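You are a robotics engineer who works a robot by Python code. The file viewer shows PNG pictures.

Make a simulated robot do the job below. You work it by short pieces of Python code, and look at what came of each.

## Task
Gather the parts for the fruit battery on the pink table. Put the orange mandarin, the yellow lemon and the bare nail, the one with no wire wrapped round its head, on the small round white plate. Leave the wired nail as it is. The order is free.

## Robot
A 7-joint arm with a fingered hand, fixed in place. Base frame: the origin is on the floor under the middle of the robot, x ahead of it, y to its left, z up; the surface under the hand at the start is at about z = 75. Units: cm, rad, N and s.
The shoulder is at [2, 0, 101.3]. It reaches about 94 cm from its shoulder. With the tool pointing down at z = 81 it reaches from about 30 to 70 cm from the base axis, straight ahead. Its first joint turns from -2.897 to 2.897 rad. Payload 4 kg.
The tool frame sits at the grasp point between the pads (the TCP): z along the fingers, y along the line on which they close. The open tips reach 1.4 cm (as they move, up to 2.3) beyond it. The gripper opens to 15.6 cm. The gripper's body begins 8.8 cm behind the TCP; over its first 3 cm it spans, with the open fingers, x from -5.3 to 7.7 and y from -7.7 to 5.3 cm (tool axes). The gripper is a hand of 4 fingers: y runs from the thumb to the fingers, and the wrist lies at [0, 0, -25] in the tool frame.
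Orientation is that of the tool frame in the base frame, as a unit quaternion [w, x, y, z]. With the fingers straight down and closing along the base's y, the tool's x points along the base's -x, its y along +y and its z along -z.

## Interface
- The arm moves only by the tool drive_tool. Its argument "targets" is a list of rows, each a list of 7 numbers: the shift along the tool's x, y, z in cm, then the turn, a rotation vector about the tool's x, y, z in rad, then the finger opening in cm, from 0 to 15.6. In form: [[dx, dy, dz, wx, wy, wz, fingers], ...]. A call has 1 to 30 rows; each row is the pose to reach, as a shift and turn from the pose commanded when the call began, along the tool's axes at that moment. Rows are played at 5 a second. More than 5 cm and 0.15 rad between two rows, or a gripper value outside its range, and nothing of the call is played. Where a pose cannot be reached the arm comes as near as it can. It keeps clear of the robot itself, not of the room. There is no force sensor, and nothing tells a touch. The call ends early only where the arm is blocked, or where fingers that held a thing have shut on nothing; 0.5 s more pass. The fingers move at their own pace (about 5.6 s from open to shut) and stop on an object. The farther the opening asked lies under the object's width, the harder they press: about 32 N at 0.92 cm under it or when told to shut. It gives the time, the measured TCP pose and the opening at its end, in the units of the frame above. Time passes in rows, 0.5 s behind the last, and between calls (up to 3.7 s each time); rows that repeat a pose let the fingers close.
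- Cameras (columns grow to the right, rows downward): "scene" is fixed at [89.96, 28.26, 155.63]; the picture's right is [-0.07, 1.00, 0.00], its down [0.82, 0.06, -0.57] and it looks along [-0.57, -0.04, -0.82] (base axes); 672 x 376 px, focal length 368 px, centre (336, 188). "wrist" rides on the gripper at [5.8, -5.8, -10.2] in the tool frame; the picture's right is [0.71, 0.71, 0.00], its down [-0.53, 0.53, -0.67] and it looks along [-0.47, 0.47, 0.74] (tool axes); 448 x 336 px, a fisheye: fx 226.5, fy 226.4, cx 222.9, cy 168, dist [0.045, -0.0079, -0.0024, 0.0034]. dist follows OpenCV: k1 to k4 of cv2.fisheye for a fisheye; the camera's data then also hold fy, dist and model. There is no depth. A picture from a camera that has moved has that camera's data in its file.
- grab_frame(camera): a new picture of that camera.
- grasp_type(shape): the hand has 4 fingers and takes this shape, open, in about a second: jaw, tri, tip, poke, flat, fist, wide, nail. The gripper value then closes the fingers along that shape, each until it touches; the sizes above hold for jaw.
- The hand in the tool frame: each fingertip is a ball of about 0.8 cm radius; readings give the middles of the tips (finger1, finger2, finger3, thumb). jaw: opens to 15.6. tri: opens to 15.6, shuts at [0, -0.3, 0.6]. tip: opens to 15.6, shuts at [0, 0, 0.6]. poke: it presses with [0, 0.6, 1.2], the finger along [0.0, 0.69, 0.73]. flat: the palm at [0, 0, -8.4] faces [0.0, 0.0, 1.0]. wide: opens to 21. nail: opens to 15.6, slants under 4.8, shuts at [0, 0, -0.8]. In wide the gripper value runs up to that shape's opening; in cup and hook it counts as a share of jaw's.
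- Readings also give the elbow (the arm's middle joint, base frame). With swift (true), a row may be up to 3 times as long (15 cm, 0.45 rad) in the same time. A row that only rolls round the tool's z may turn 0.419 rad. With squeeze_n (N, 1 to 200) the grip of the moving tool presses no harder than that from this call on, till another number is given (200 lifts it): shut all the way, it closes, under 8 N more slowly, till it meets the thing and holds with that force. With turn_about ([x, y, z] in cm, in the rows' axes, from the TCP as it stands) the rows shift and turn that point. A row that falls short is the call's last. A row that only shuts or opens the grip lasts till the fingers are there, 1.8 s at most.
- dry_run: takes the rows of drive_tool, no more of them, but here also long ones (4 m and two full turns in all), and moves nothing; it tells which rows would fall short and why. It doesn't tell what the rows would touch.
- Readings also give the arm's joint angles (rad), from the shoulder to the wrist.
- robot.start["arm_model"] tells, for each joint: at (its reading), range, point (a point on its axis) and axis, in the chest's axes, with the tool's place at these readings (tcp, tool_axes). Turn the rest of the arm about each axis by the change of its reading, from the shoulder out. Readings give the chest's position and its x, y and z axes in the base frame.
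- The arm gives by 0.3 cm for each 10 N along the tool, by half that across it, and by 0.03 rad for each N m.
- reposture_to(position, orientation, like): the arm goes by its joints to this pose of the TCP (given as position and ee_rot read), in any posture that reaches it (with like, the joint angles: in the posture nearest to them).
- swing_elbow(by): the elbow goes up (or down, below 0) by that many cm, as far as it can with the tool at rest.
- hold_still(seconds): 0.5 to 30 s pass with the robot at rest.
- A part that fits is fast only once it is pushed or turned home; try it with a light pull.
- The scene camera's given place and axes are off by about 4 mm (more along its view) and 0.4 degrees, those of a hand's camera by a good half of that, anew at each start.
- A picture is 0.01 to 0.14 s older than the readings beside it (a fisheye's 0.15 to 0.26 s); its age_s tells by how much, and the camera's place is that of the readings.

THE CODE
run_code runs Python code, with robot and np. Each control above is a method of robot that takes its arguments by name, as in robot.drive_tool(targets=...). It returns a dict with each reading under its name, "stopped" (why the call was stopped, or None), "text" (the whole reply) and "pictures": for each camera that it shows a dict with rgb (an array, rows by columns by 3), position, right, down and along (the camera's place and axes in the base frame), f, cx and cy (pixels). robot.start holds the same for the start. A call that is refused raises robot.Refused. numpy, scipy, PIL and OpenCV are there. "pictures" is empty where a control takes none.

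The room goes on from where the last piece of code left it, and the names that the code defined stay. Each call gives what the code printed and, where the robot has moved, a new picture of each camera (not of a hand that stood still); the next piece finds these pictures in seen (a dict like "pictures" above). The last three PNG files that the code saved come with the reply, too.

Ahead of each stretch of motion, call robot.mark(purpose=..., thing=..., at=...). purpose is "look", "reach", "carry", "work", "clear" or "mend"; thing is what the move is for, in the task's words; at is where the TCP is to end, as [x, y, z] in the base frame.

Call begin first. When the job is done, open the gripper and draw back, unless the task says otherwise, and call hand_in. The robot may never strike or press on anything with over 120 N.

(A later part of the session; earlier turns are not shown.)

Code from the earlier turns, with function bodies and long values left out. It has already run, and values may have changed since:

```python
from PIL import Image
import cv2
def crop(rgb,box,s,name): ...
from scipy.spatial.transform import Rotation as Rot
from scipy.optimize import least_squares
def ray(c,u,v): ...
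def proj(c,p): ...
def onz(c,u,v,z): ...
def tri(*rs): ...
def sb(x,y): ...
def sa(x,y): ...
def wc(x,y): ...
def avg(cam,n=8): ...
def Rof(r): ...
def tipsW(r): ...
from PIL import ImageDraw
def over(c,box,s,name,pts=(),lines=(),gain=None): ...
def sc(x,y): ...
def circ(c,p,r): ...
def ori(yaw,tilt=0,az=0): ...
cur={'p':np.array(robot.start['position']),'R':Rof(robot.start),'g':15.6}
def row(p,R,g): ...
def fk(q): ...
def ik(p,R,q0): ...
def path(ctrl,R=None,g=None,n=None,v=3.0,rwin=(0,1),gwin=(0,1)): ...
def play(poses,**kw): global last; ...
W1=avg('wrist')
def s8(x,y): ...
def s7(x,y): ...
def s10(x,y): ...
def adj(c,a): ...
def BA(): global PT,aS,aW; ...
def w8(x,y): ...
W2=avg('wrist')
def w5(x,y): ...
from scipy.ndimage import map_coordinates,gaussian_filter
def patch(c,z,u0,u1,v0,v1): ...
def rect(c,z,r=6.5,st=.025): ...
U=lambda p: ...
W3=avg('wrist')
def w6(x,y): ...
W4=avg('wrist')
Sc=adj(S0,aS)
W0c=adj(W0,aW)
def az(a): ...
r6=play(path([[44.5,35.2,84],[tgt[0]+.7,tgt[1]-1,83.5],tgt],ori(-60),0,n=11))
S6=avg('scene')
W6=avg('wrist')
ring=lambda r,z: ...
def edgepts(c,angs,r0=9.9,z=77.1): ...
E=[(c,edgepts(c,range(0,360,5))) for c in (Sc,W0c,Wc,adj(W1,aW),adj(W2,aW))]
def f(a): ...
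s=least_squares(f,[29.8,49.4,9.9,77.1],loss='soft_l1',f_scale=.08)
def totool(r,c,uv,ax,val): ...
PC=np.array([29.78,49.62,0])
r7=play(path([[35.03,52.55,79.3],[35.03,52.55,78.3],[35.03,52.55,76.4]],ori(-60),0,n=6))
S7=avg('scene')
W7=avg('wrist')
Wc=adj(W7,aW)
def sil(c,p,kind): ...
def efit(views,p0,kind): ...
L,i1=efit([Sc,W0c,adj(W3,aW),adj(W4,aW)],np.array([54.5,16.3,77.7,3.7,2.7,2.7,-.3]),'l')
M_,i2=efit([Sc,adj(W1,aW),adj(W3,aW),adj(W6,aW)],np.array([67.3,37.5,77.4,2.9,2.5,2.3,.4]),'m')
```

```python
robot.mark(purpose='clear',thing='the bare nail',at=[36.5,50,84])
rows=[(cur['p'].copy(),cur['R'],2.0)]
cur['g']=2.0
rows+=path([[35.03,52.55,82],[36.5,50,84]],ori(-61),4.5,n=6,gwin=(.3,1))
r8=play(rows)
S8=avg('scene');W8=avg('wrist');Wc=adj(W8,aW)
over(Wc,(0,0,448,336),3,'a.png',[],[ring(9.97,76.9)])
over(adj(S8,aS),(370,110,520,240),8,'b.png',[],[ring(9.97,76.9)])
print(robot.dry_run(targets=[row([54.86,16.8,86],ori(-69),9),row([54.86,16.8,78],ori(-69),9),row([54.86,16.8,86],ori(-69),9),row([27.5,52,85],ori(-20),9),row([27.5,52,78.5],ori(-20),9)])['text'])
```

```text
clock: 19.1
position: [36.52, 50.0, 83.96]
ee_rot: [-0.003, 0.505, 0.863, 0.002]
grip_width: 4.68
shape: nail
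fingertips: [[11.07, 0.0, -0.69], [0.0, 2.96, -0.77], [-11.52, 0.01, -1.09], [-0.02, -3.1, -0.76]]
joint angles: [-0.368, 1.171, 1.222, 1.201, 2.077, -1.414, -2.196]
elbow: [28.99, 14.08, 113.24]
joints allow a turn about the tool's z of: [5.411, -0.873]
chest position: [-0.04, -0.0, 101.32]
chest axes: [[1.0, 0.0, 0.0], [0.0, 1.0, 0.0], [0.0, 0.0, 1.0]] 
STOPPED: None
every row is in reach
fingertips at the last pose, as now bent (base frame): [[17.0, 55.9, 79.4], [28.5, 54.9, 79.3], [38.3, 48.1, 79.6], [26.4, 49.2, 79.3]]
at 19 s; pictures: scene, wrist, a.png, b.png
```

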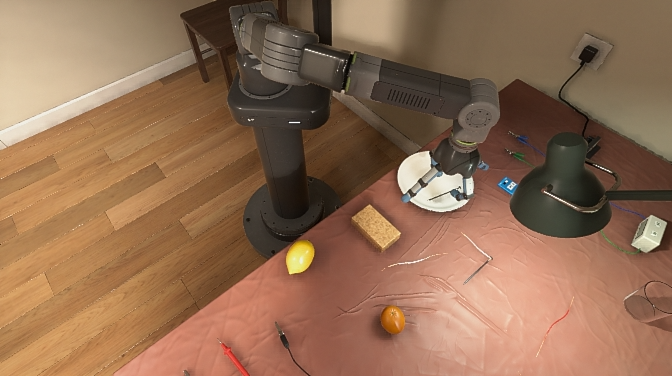

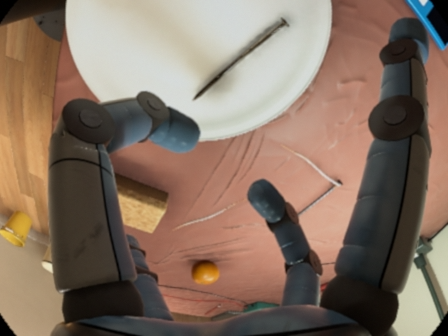

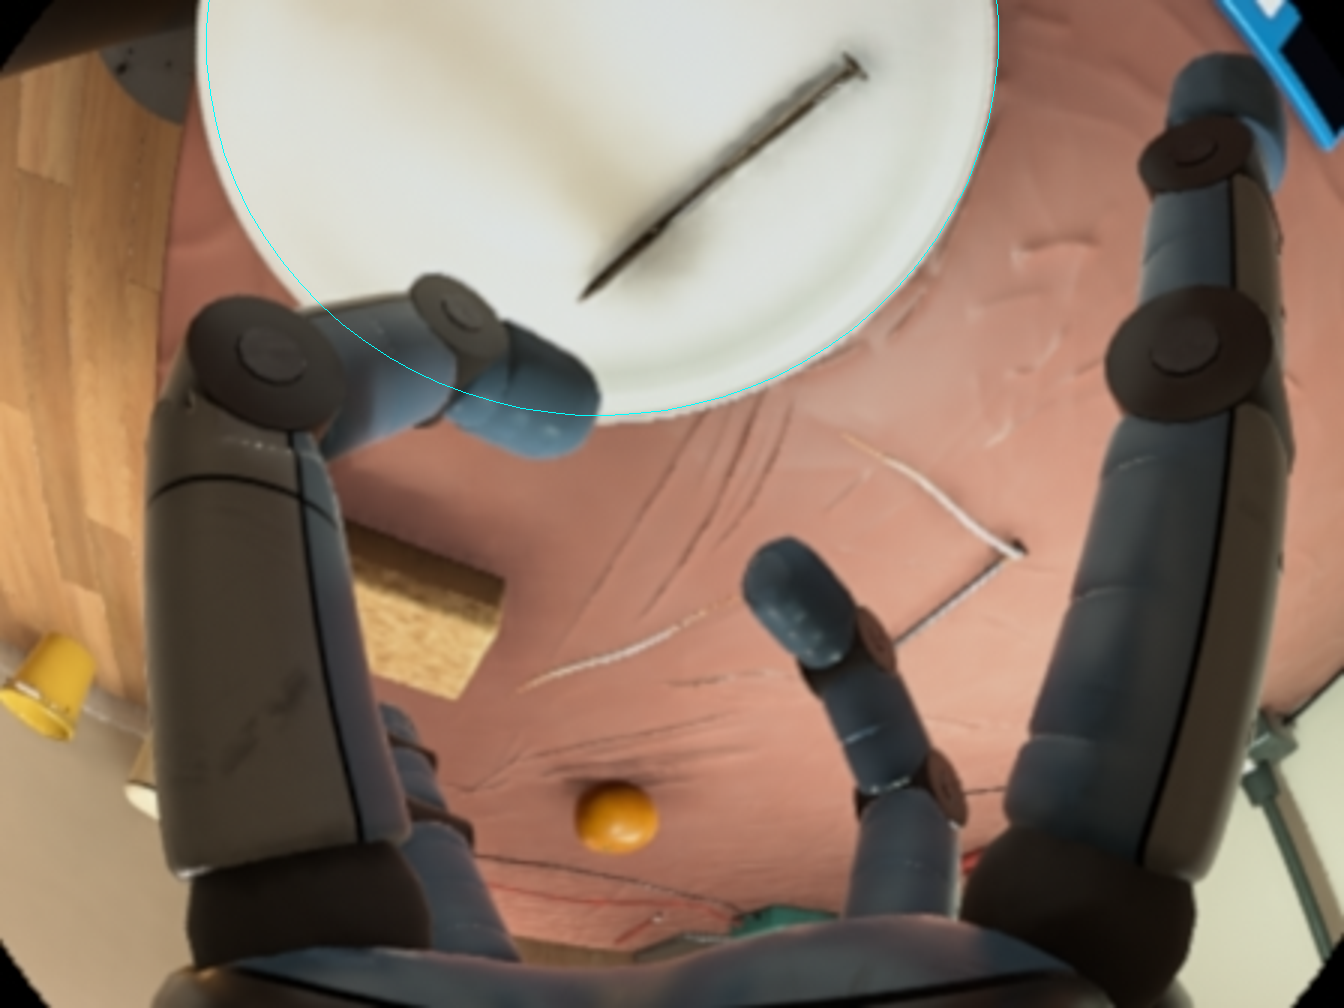

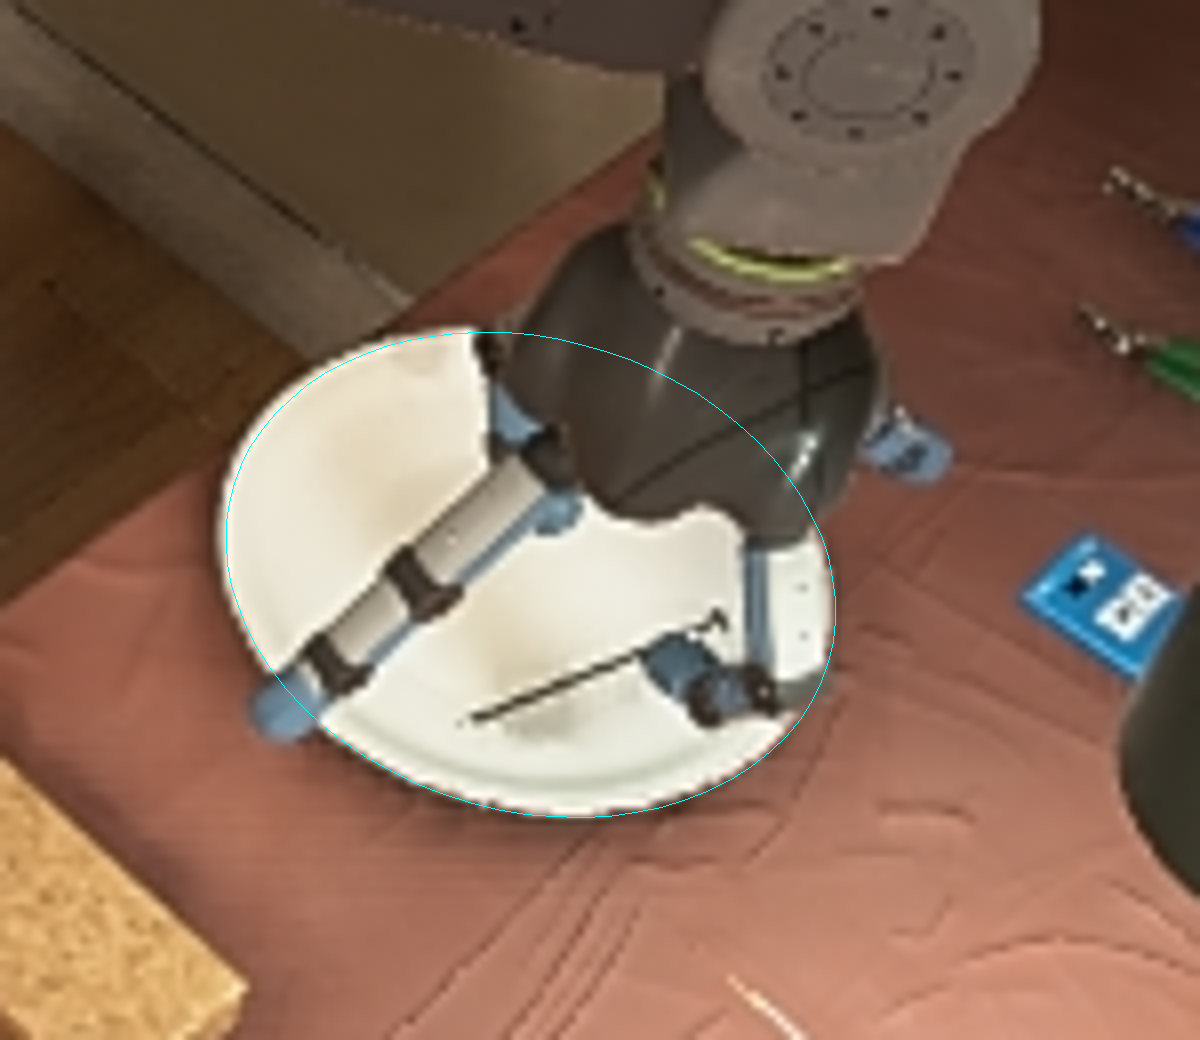

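```python
def s8b(x,y): return (370+x/8,110+y/8)
NH=tri(ray(adj(S8,aS),*s8b(718,620)),ray(Wc,*wc(855,65)));NT=tri(ray(adj(S8,aS),*s8b(458,724)),ray(Wc,*wc(578,301)));print(NH,NT)
robot.mark(purpose='reach',thing='the yellow lemon',at=[54.86,16.8,78.4])
print(robot.grasp_type(shape='jaw')['text']); cur['g']=15.6
r9=play(path([[45,35,87],[54,18.3,87.5],[54.86,16.8,83.5]],ori(-69),9.5,n=16),squeeze_n=12)
S9=avg('scene');W9=avg('wrist');Wc=adj(W9,aW)
over(Wc,(0,0,448,336),3,'a.png',[*tipsW(r9),L[:3]])
over(adj(S9,aS),(240,130,490,310),5,'b.png',tipsW(r9))
```

```text
(array([31.35, 55.86, 76.32]), [0.04, 0.04]) (array([35.92, 47.16, 76.01]), [0.07, 0.07])
clock: 20.0
position: [36.52, 50.01, 83.97]
ee_rot: [-0.003, 0.505, 0.863, 0.002]
grip_width: 15.27
shape: jaw
fingertips: [[8.72, -0.04, 0.52], [0.05, 8.25, 0.68], [-8.74, -0.03, 0.59], [0.08, -8.51, 0.7]]
joint angles: [-0.37, 1.171, 1.222, 1.199, 2.077, -1.415, -2.196]
elbow: [29.25, 14.2, 113.06]
chest position: [-0.04, -0.0, 101.32]
chest axes: [[1.0, 0.0, 0.0], [0.0, 1.0, 0.0], [0.0, 0.0, 1.0]]
clock: 23.7
position: [54.82, 16.83, 83.45]
ee_rot: [-0.002, 0.565, 0.825, -0.001]
grip_width: 8.82
shape: jaw
fingertips: [[5.03, -0.09, 0.57], [0.04, 5.07, 0.68], [-5.07, -0.07, 0.58], [-0.05, -5.35, 0.59]]
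joint angles: [0.443, 1.105, 1.267, 1.484, 2.077, -1.342, -2.602]
elbow: [30.06, -9.56, 114.85]
joints allow a turn about the tool's z of: [5.934, -0.349]
chest position: [-0.04, -0.0, 101.32]
chest axes: [[1.0, 0.0, 0.0], [0.0, 1.0, 0.0], [0.0, 0.0, 1.0]] 
STOPPED: None
at 24 s; pictures: scene, wrist, a.png, b.png
```

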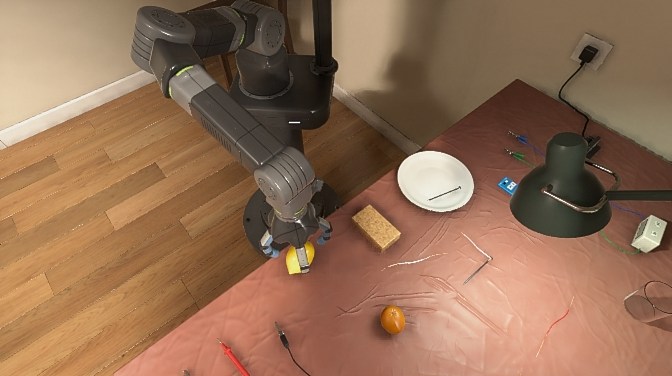

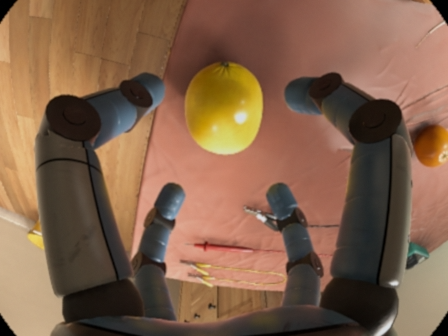

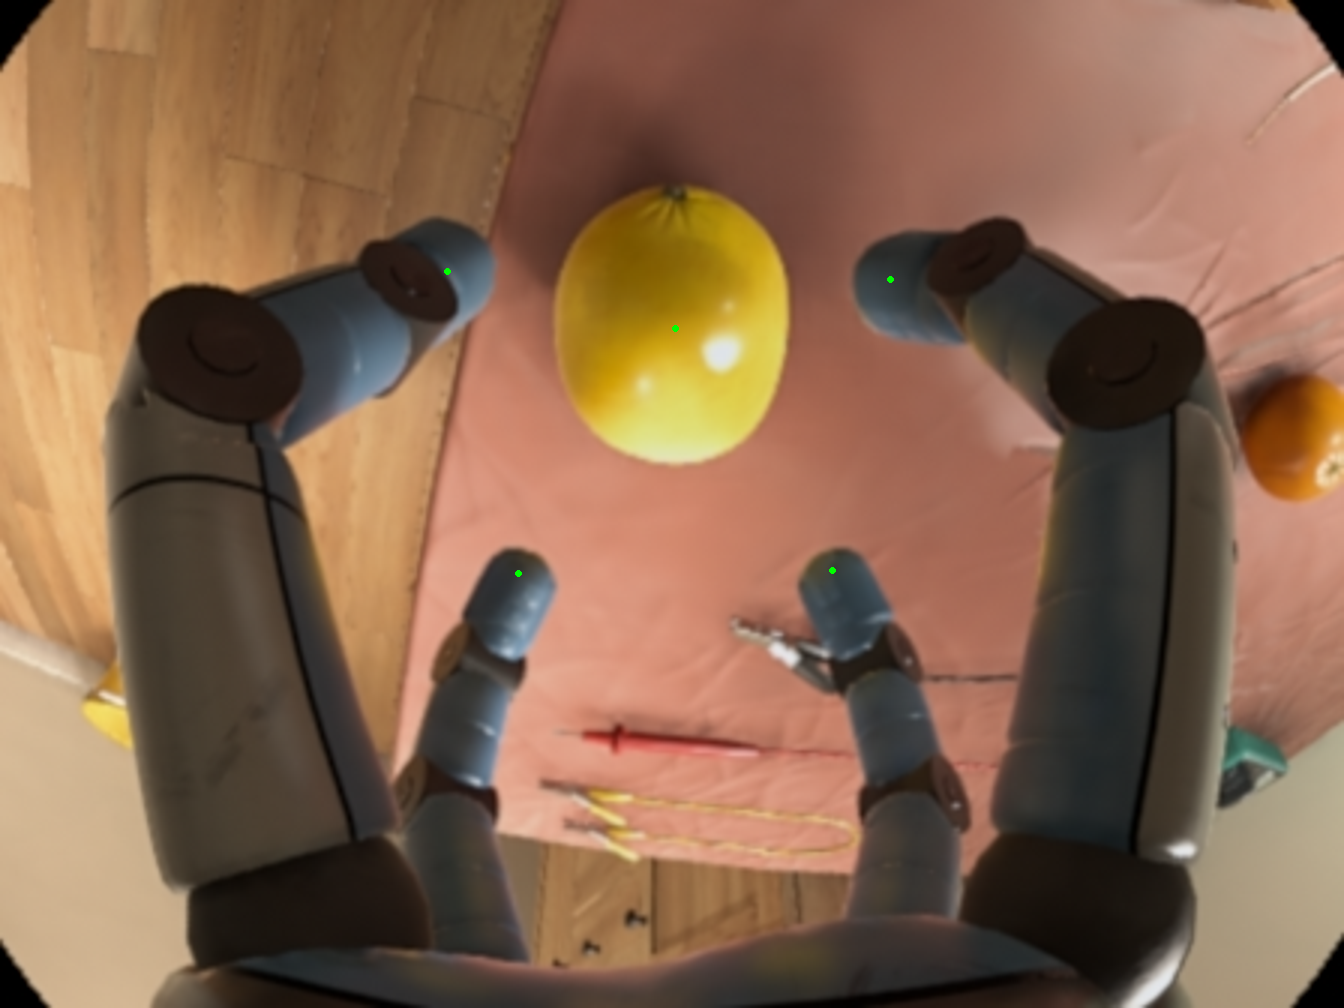

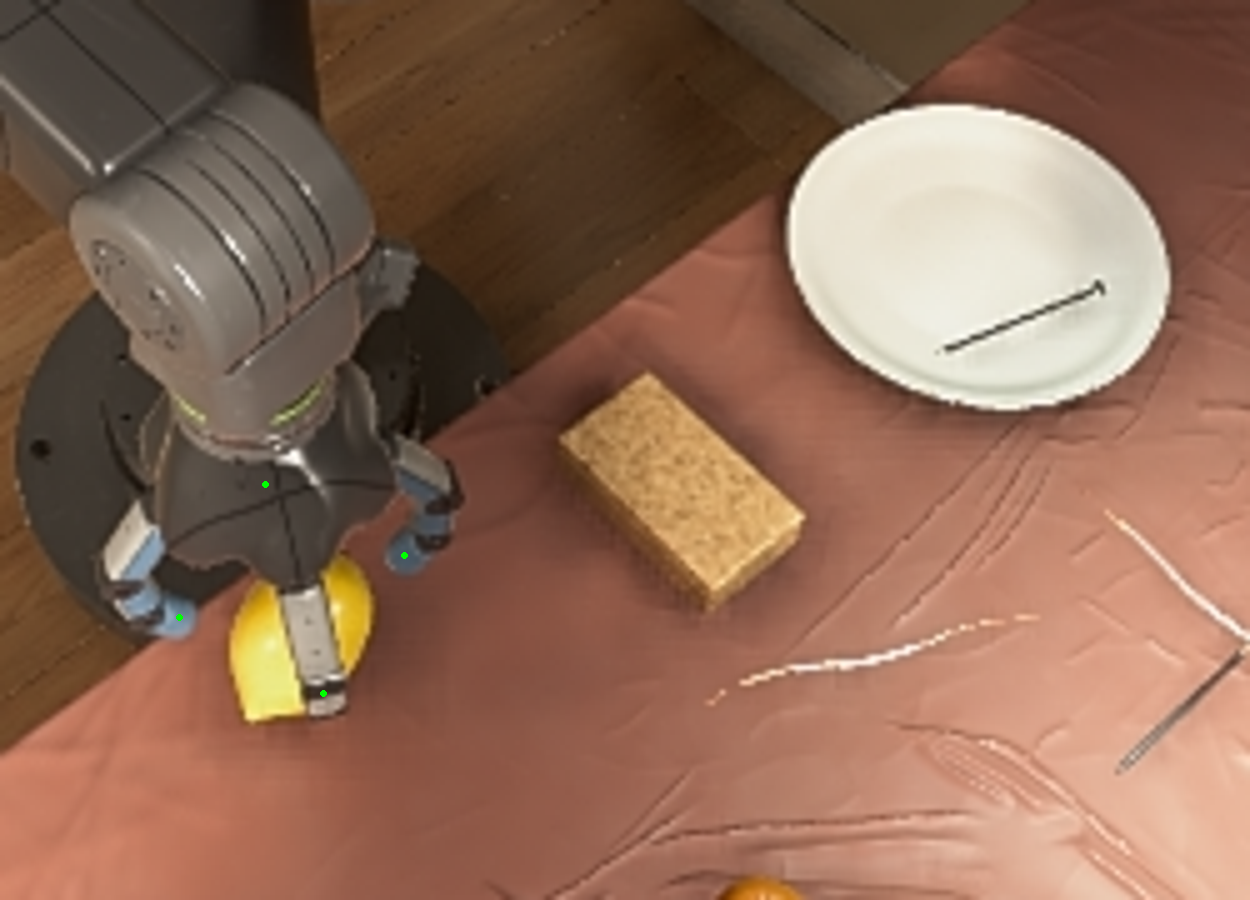

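```python
def sil(c,p,kind):
    u=proj(c,p); up=4
    big=cv2.resize(c['rgb'],None,fx=up,fy=up,interpolation=cv2.INTER_CUBIC).astype(float); r,g,b=big[...,0],big[...,1],big[...,2]
    m=(((g-b)/(g+12)>(0.5 if kind=='l' else 0.42))&(r>55))|((kind=='l')&(g>200)&(g-b>50))
    m=cv2.morphologyEx(m.astype(np.uint8),cv2.MORPH_OPEN,np.ones((5,5),np.uint8))
    cs=cv2.findContours(m,cv2.RETR_EXTERNAL,cv2.CHAIN_APPROX_NONE)[0]
    k=max(cs,key=lambda k:cv2.pointPolygonTest(k,(float(u[0]*up),float(u[1]*up)),True))
    m=np.zeros_like(m); cv2.fillConvexPoly(m,cv2.convexHull(k),1); k=cv2.findContours(m,cv2.RETR_EXTERNAL,cv2.CHAIN_APPROX_NONE)[0][0]
    return (k[::5,0]+.5)/up
L,i1=efit([Sc,W0c,Wc],np.array([54.8,16.8,77.7,4,2.8,2.8,-.4]),'l')
M_,i2=efit([Sc,adj(W1,aW),adj(W8,aW)],np.array([67.1,37.7,77.2,2.9,2.5,2.3,.4]),'m')
Image.fromarray(np.vstack([i1,i2])).save('a.png')
```

```text
[54.93 16.7  77.55  3.74  2.92  2.73] -27.055788430056992 0.05942598374451507
[67.09 37.72 77.31  2.85  2.43  2.1 ] 12.882639785647577 0.04609372971726072
at 24 s; pictures: a.png
```

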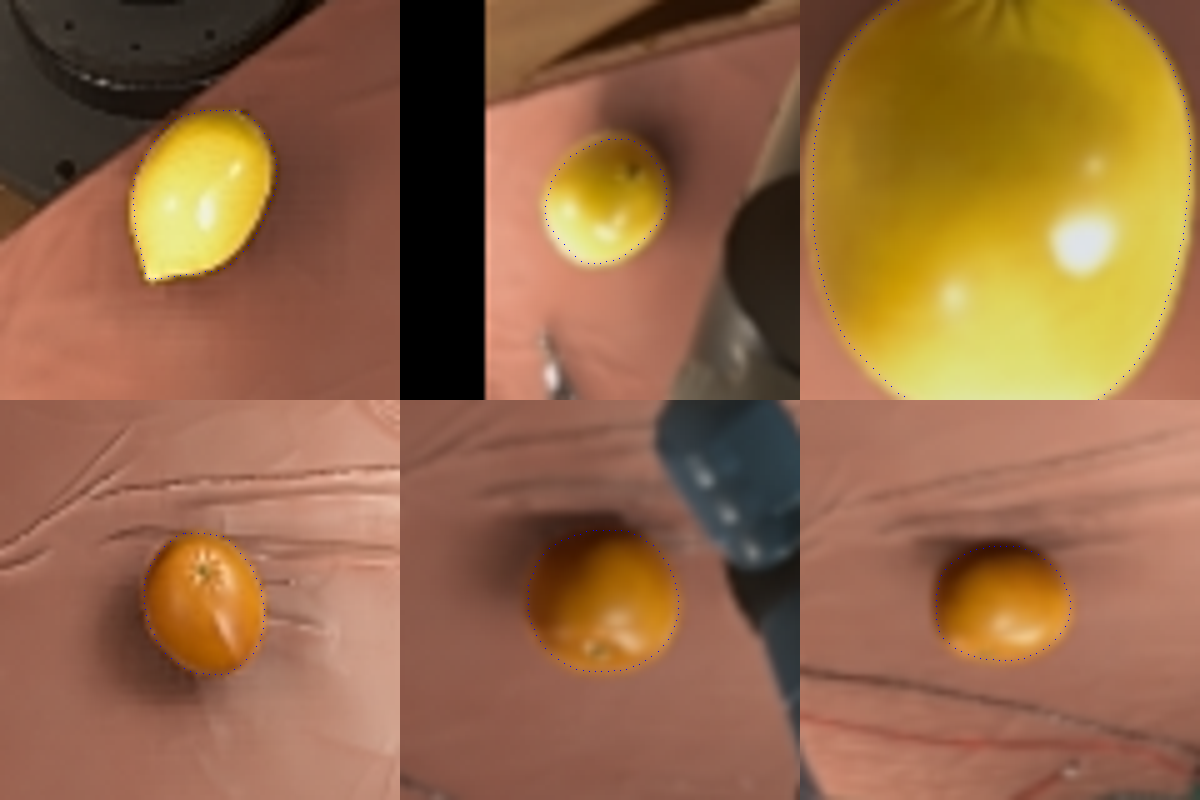

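```python
robot.mark(purpose='reach',thing='the yellow lemon',at=[54.95,16.72,77.95])
rows=path([[54.95,16.72,77.95]],ori(-69),9.5,n=5)
rows.append((rows[-1][0],ori(-69),5.0))
r10=play(rows,squeeze_n=12)
S10=avg('scene');W10=avg('wrist');Wc=adj(W10,aW)
over(Wc,(0,0,448,336),3,'a.png',[*tipsW(r10),L[:3]])
```

```text
clock: 26.6
position: [54.98, 16.78, 77.73]
ee_rot: [0.0, 0.565, 0.825, -0.001]
grip_width: 6.26
shape: jaw
fingertips: [[3.65, -0.05, 0.52], [-0.03, 3.69, 0.55], [-3.59, -0.09, 0.49], [0.12, -3.73, 0.52]]
joint angles: [0.422, 1.176, 1.197, 1.501, 2.014, -1.258, -2.58]
elbow: [31.27, -9.78, 112.62]
joints allow a turn about the tool's z of: [5.934, -0.349]
chest position: [-0.04, -0.0, 101.32]
chest axes: [[1.0, 0.0, 0.0], [0.0, 1.0, 0.0], [0.0, 0.0, 1.0]] 
STOPPED: None
at 27 s; pictures: scene, wrist, a.png
```

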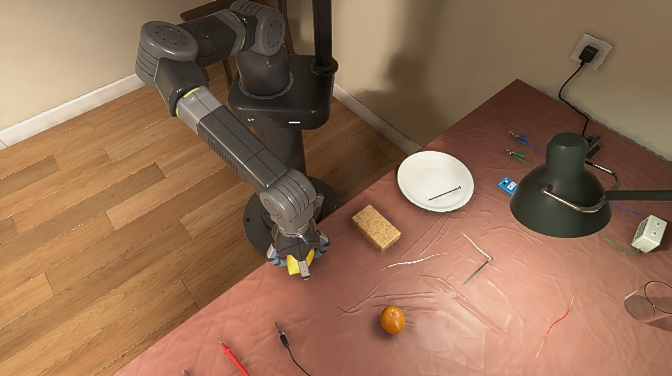

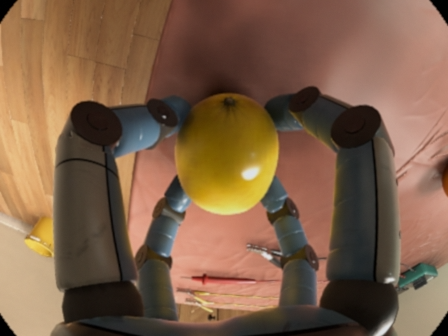

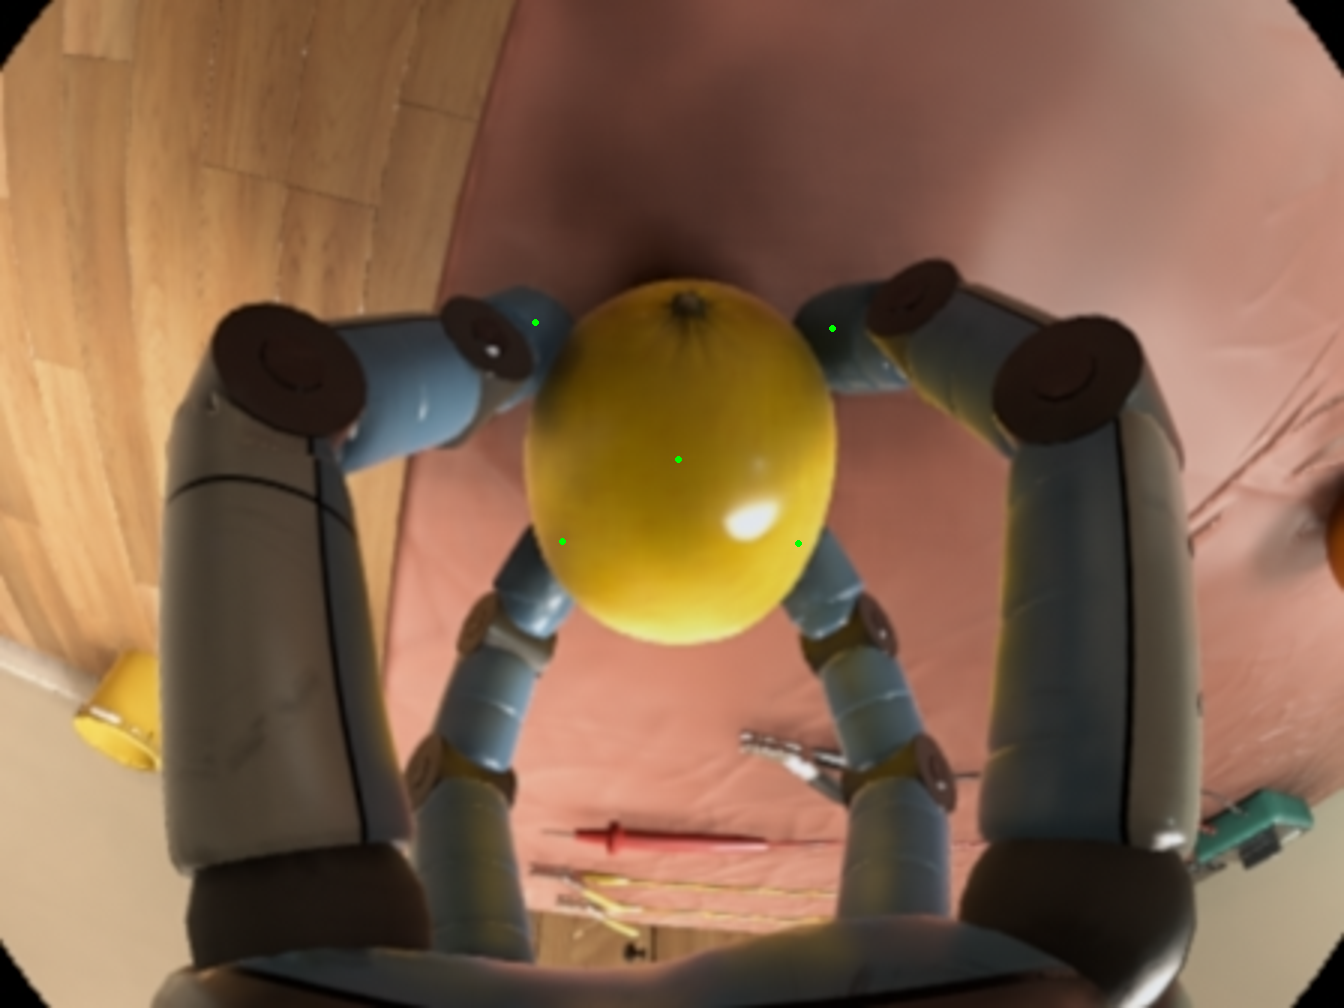

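```python
LP=PC+3.3*az(115)-1.0*az(25)+[0,0,78.55]
rows=path([[54.95,16.72,85],[42,34,87],[LP[0],LP[1],85],LP],ori(-22),5.0,n=24,rwin=(.08,.88))
d=robot.dry_run(targets=[row(*x) for x in rows])['text'];print(LP,d)
if d.startswith('every'):
    robot.mark(purpose='carry',thing='the yellow lemon',at=LP.tolist())
    r11=play(rows)
    S11=avg('scene');W11=avg('wrist');Wc=adj(W11,aW)
    over(Wc,(0,0,448,336),3,'a.png',[*tipsW(r11)],[ring(9.97,76.9)])
    over(adj(S11,aS),(370,100,520,230),8,'b.png',[],[ring(9.97,76.9)])
```

```text
[27.48 52.19 78.55] every row is in reach
fingertips at the last pose, as now bent (base frame): [[24.0, 53.6, 78.1], [28.8, 55.7, 78.1], [30.7, 50.8, 78.1], [26.0, 48.8, 78.1]]
clock: 32.0
position: [27.35, 52.35, 78.56]
ee_rot: [-0.002, 0.191, 0.981, 0.001]
grip_width: 6.26
shape: jaw
fingertips: [[3.7, -0.12, 0.44], [0.16, 3.72, 0.56], [-3.59, -0.09, 0.49], [0.12, -3.73, 0.52]]
joint angles: [-0.431, 1.244, 1.25, 1.375, 1.969, -1.333, -2.621]
elbow: [29.17, 16.34, 110.79]
joints allow a turn about the tool's z of: [5.934, -0.349]
chest position: [-0.04, -0.0, 101.32]
chest axes: [[1.0, 0.0, 0.0], [0.0, 1.0, 0.0], [0.0, 0.0, 1.0]] 
STOPPED: None
at 32 s; pictures: scene, wrist, a.png, b.png
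```

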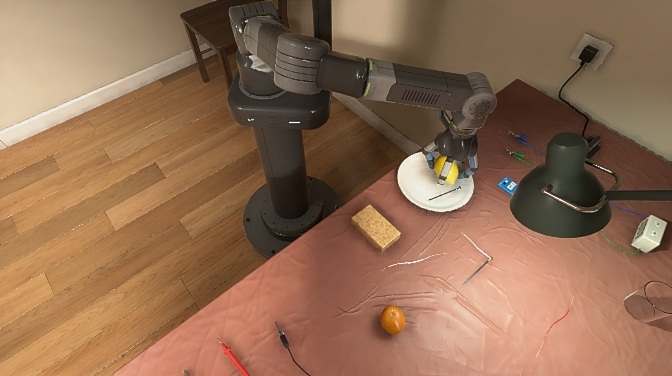

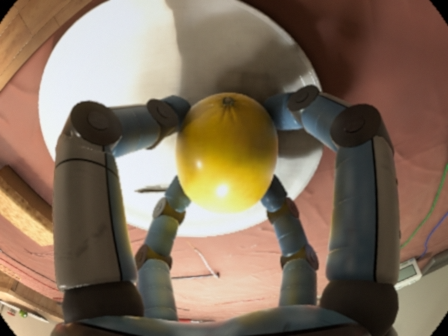

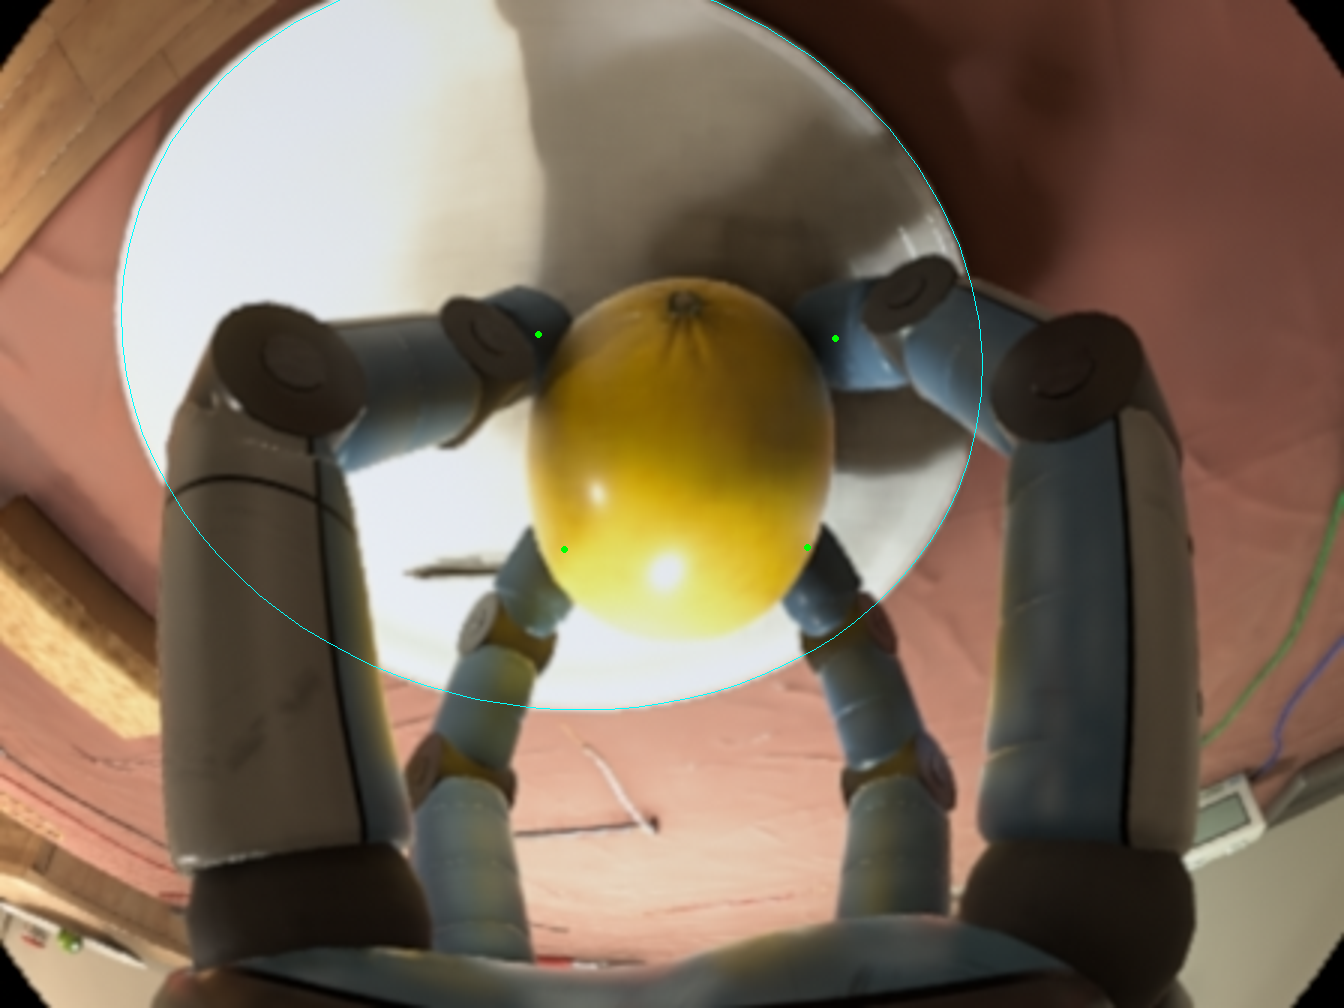

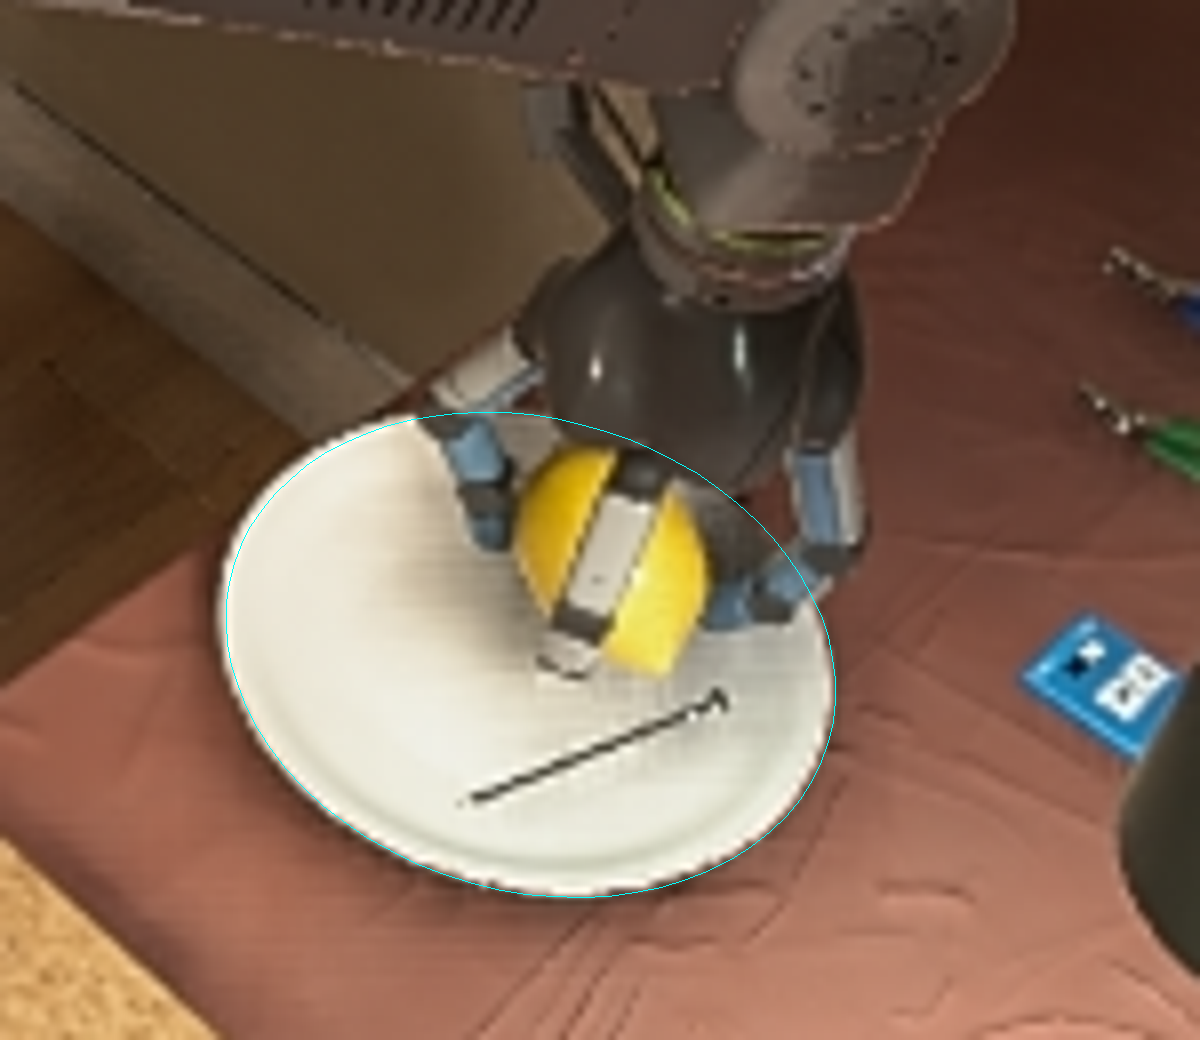

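```python
RM=ori(-110,15,30); MG=np.array([67.05,37.68,77.55]); MPRE=MG-6*RM.apply([0,0,1])
p=LP-[0,0,.12]
rows=[(p,cur['R'],5.0),(p,cur['R'],8.2)]
keep=dict(cur); cur['p']=p;cur['g']=8.2
rows+=path([[p[0],p[1],83],[p[0]+.6,p[1]-.5,84.5]],ori(-22),8.2,n=5); cur.update(keep)
robot.mark(purpose='clear',thing='the yellow lemon',at=rows[-1][0].tolist())
r12=play(rows)
S12=avg('scene');W12=avg('wrist');Wc=adj(W12,aW)
over(Wc,(0,0,448,336),3,'a.png',[],[ring(9.97,76.9)])
rows=path([[38,43,86],[61,35,86.5],MPRE],RM,8.2,n=20,rwin=(0,.92))
print(robot.dry_run(targets=[row(*x) for x in rows]+[row(MG,RM,8)])['text'])
```

```text
clock: 34.7
position: [28.04, 51.7, 84.46]
ee_rot: [-0.002, 0.191, 0.981, 0.001]
grip_width: 8.17
shape: jaw
fingertips: [[4.93, 0.0, 0.69], [0.04, 4.87, 0.57], [-4.9, -0.02, 0.81], [-0.02, -4.95, 0.62]]
joint angles: [-0.401, 1.168, 1.312, 1.358, 2.028, -1.419, -2.655]
elbow: [28.65, 15.34, 113.53]
joints allow a turn about the tool's z of: [5.934, -0.349]
chest position: [-0.04, -0.0, 101.32]
chest axes: [[1.0, 0.0, 0.0], [0.0, 1.0, 0.0], [0.0, 0.0, 1.0]] 
STOPPED: None
every row is in reach
fingertips at the last pose, as now bent (base frame): [[68.7, 42.4, 77.8], [71.6, 36.1, 77.7], [65.6, 33.3, 75.8], [62.6, 39.6, 76.1]]
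at 35 s; pictures: scene, wrist, a.png
```

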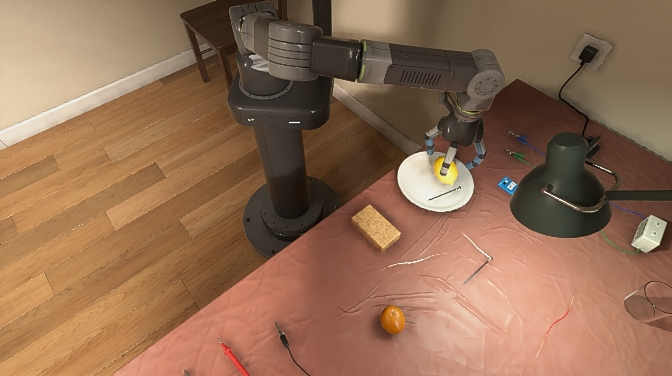

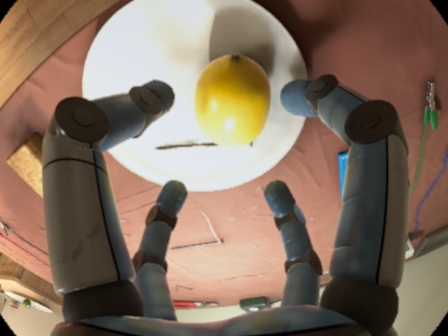

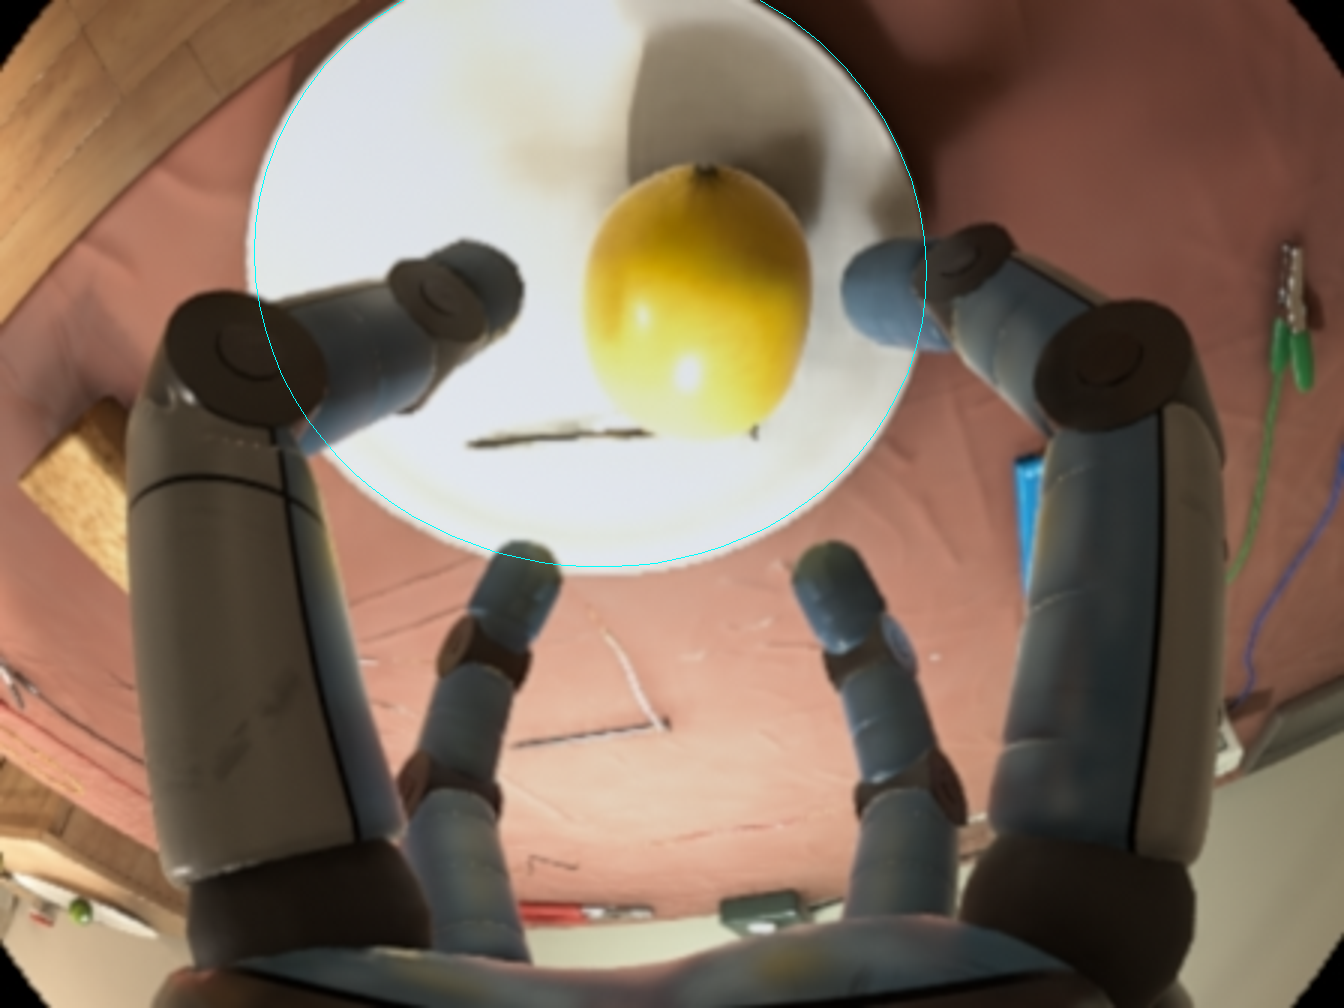

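```python
robot.mark(purpose='reach',thing='the orange mandarin',at=MG.tolist())
r13=play(rows)
S13=avg('scene');W13=avg('wrist');Wc=adj(W13,aW)
over(Wc,(0,0,448,336),3,'a.png',[*tipsW(r13),M_[:3]])
M_,i2=efit([Sc,adj(W1,aW),adj(W8,aW),Wc],np.array([67.1,37.7,77.2,2.9,2.5,2.3,.4]),'m')
Image.fromarray(i2).save('b.png')
```

```text
clock: 39.1
position: [65.7, 36.97, 83.36]
ee_rot: [0.012, 0.812, 0.57, 0.129]
grip_width: 8.17
shape: jaw
fingertips: [[4.93, 0.0, 0.69], [0.04, 4.87, 0.57], [-4.9, -0.02, 0.81], [-0.02, -4.95, 0.62]]
joint angles: [-0.206, 1.306, 1.105, 0.682, 2.023, -1.251, -1.976]
elbow: [32.41, 9.62, 108.39]
joints allow a turn about the tool's z of: [5.061, -1.047]
chest position: [-0.04, -0.0, 101.32]
chest axes: [[1.0, 0.0, 0.0], [0.0, 1.0, 0.0], [0.0, 0.0, 1.0]] 
STOPPED: None
[67.35 37.77 77.3   2.63  2.49  2.14] 13.26489334578419 0.07855734584196158
at 39 s; pictures: scene, wrist, a.png, b.png
```

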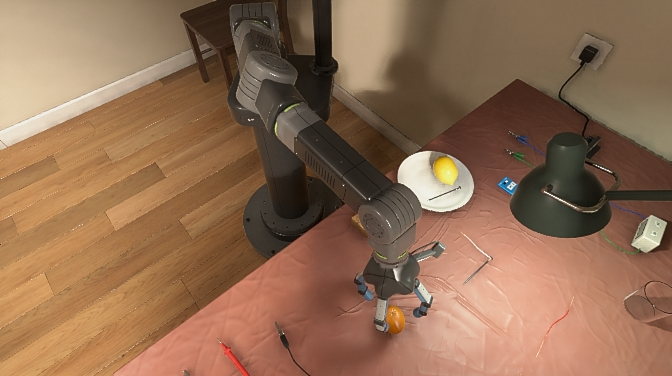

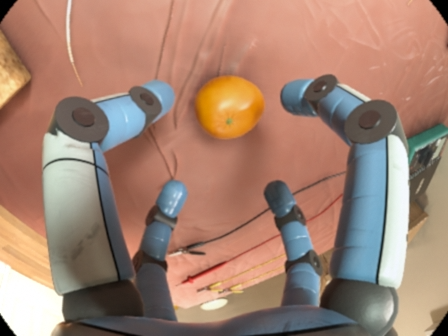

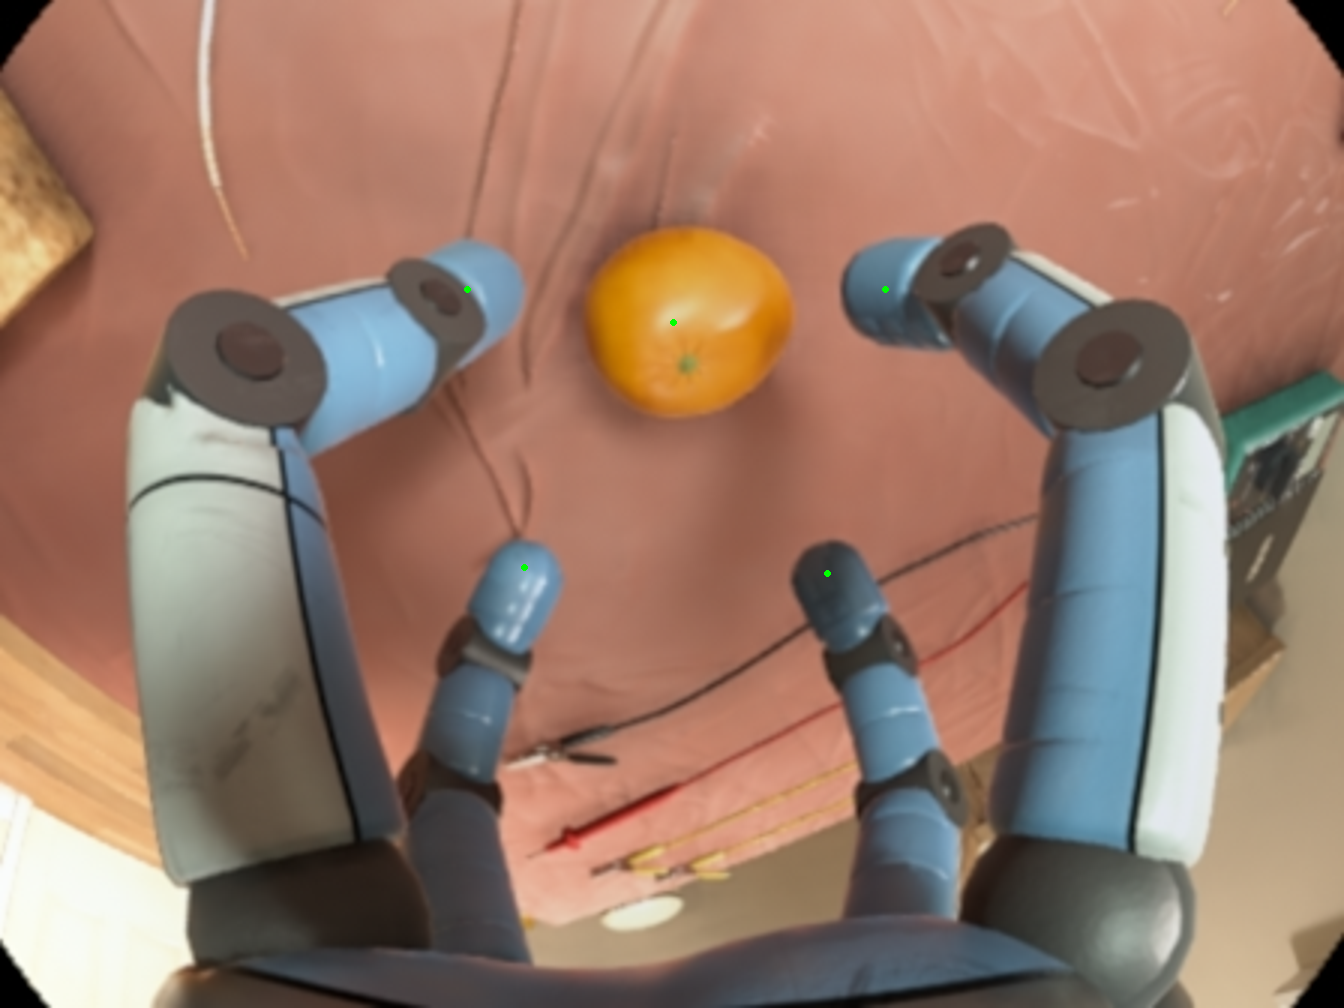

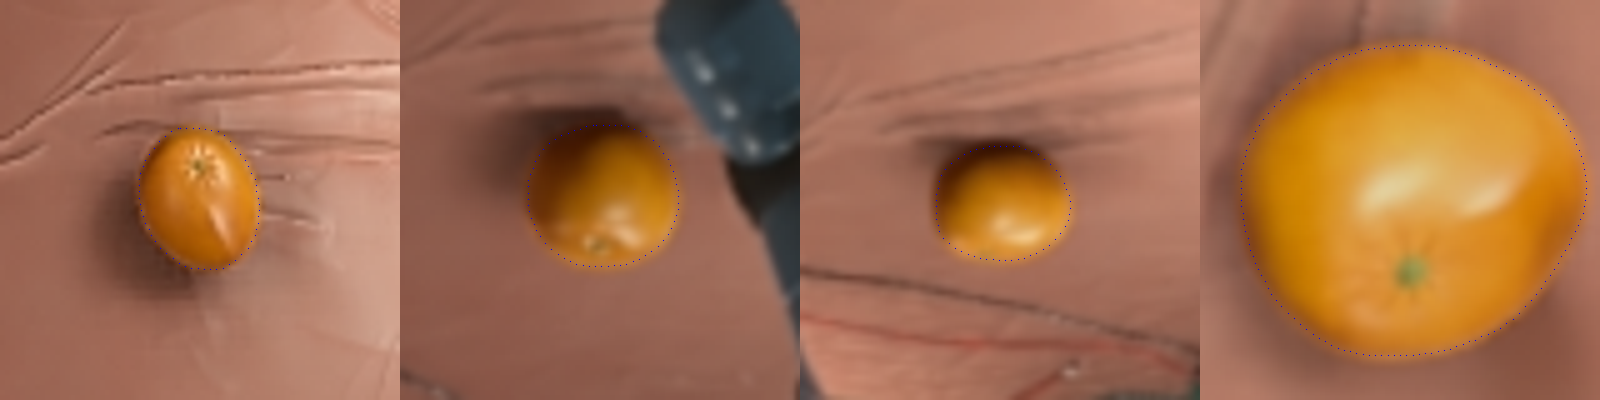

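```python
MG=np.array([67.25,37.68,77.5])
robot.mark(purpose='reach',thing='the orange mandarin',at=MG.tolist())
rows=path([MG],RM,7.4,n=5,gwin=(0,.6))
rows.append((MG,RM,3.4))
r14=play(rows,squeeze_n=10)
S14=avg('scene');W14=avg('wrist');Wc=adj(W14,aW)
over(Wc,(0,0,448,336),3,'a.png',[*tipsW(r14),M_[:3]])
print(tipsW(r14))
L2,i1=efit([adj(S14,aS),adj(W12,aW)],np.array([27.4,52.2,78.3,3.8,2.8,2.8,.4]),'l')
over(adj(S14,aS),(385,140,485,220),10,'b.png',[L2[:3]])
```

```text
clock: 41.6
position: [67.14, 37.74, 77.39]
ee_rot: [0.013, 0.812, 0.57, 0.129]
grip_width: 4.77
shape: jaw
fingertips: [[2.99, 0.04, 0.63], [-0.03, 2.98, 0.57], [-3.01, 0.01, 0.6], [0.03, -3.15, 0.49]]
joint angles: [-0.307, 1.45, 1.087, 0.468, 2.002, -1.213, -2.061]
elbow: [32.05, 13.11, 103.27]
joints allow a turn about the tool's z of: [5.061, -0.873]
chest position: [-0.04, -0.0, 101.32]
chest axes: [[1.0, 0.0, 0.0], [0.0, 1.0, 0.0], [0.0, 0.0, 1.0]] 
STOPPED: None
[[68.27 40.58 77.37]
 [70.   36.74 77.33]
 [66.33 35.02 76.23]
 [64.36 38.93 76.39]]
[27.45 52.13 78.3   3.55  2.8   3.17] 19.59889887405678 0.061722808665247944
at 42 s; pictures: scene, wrist, a.png, b.png
```

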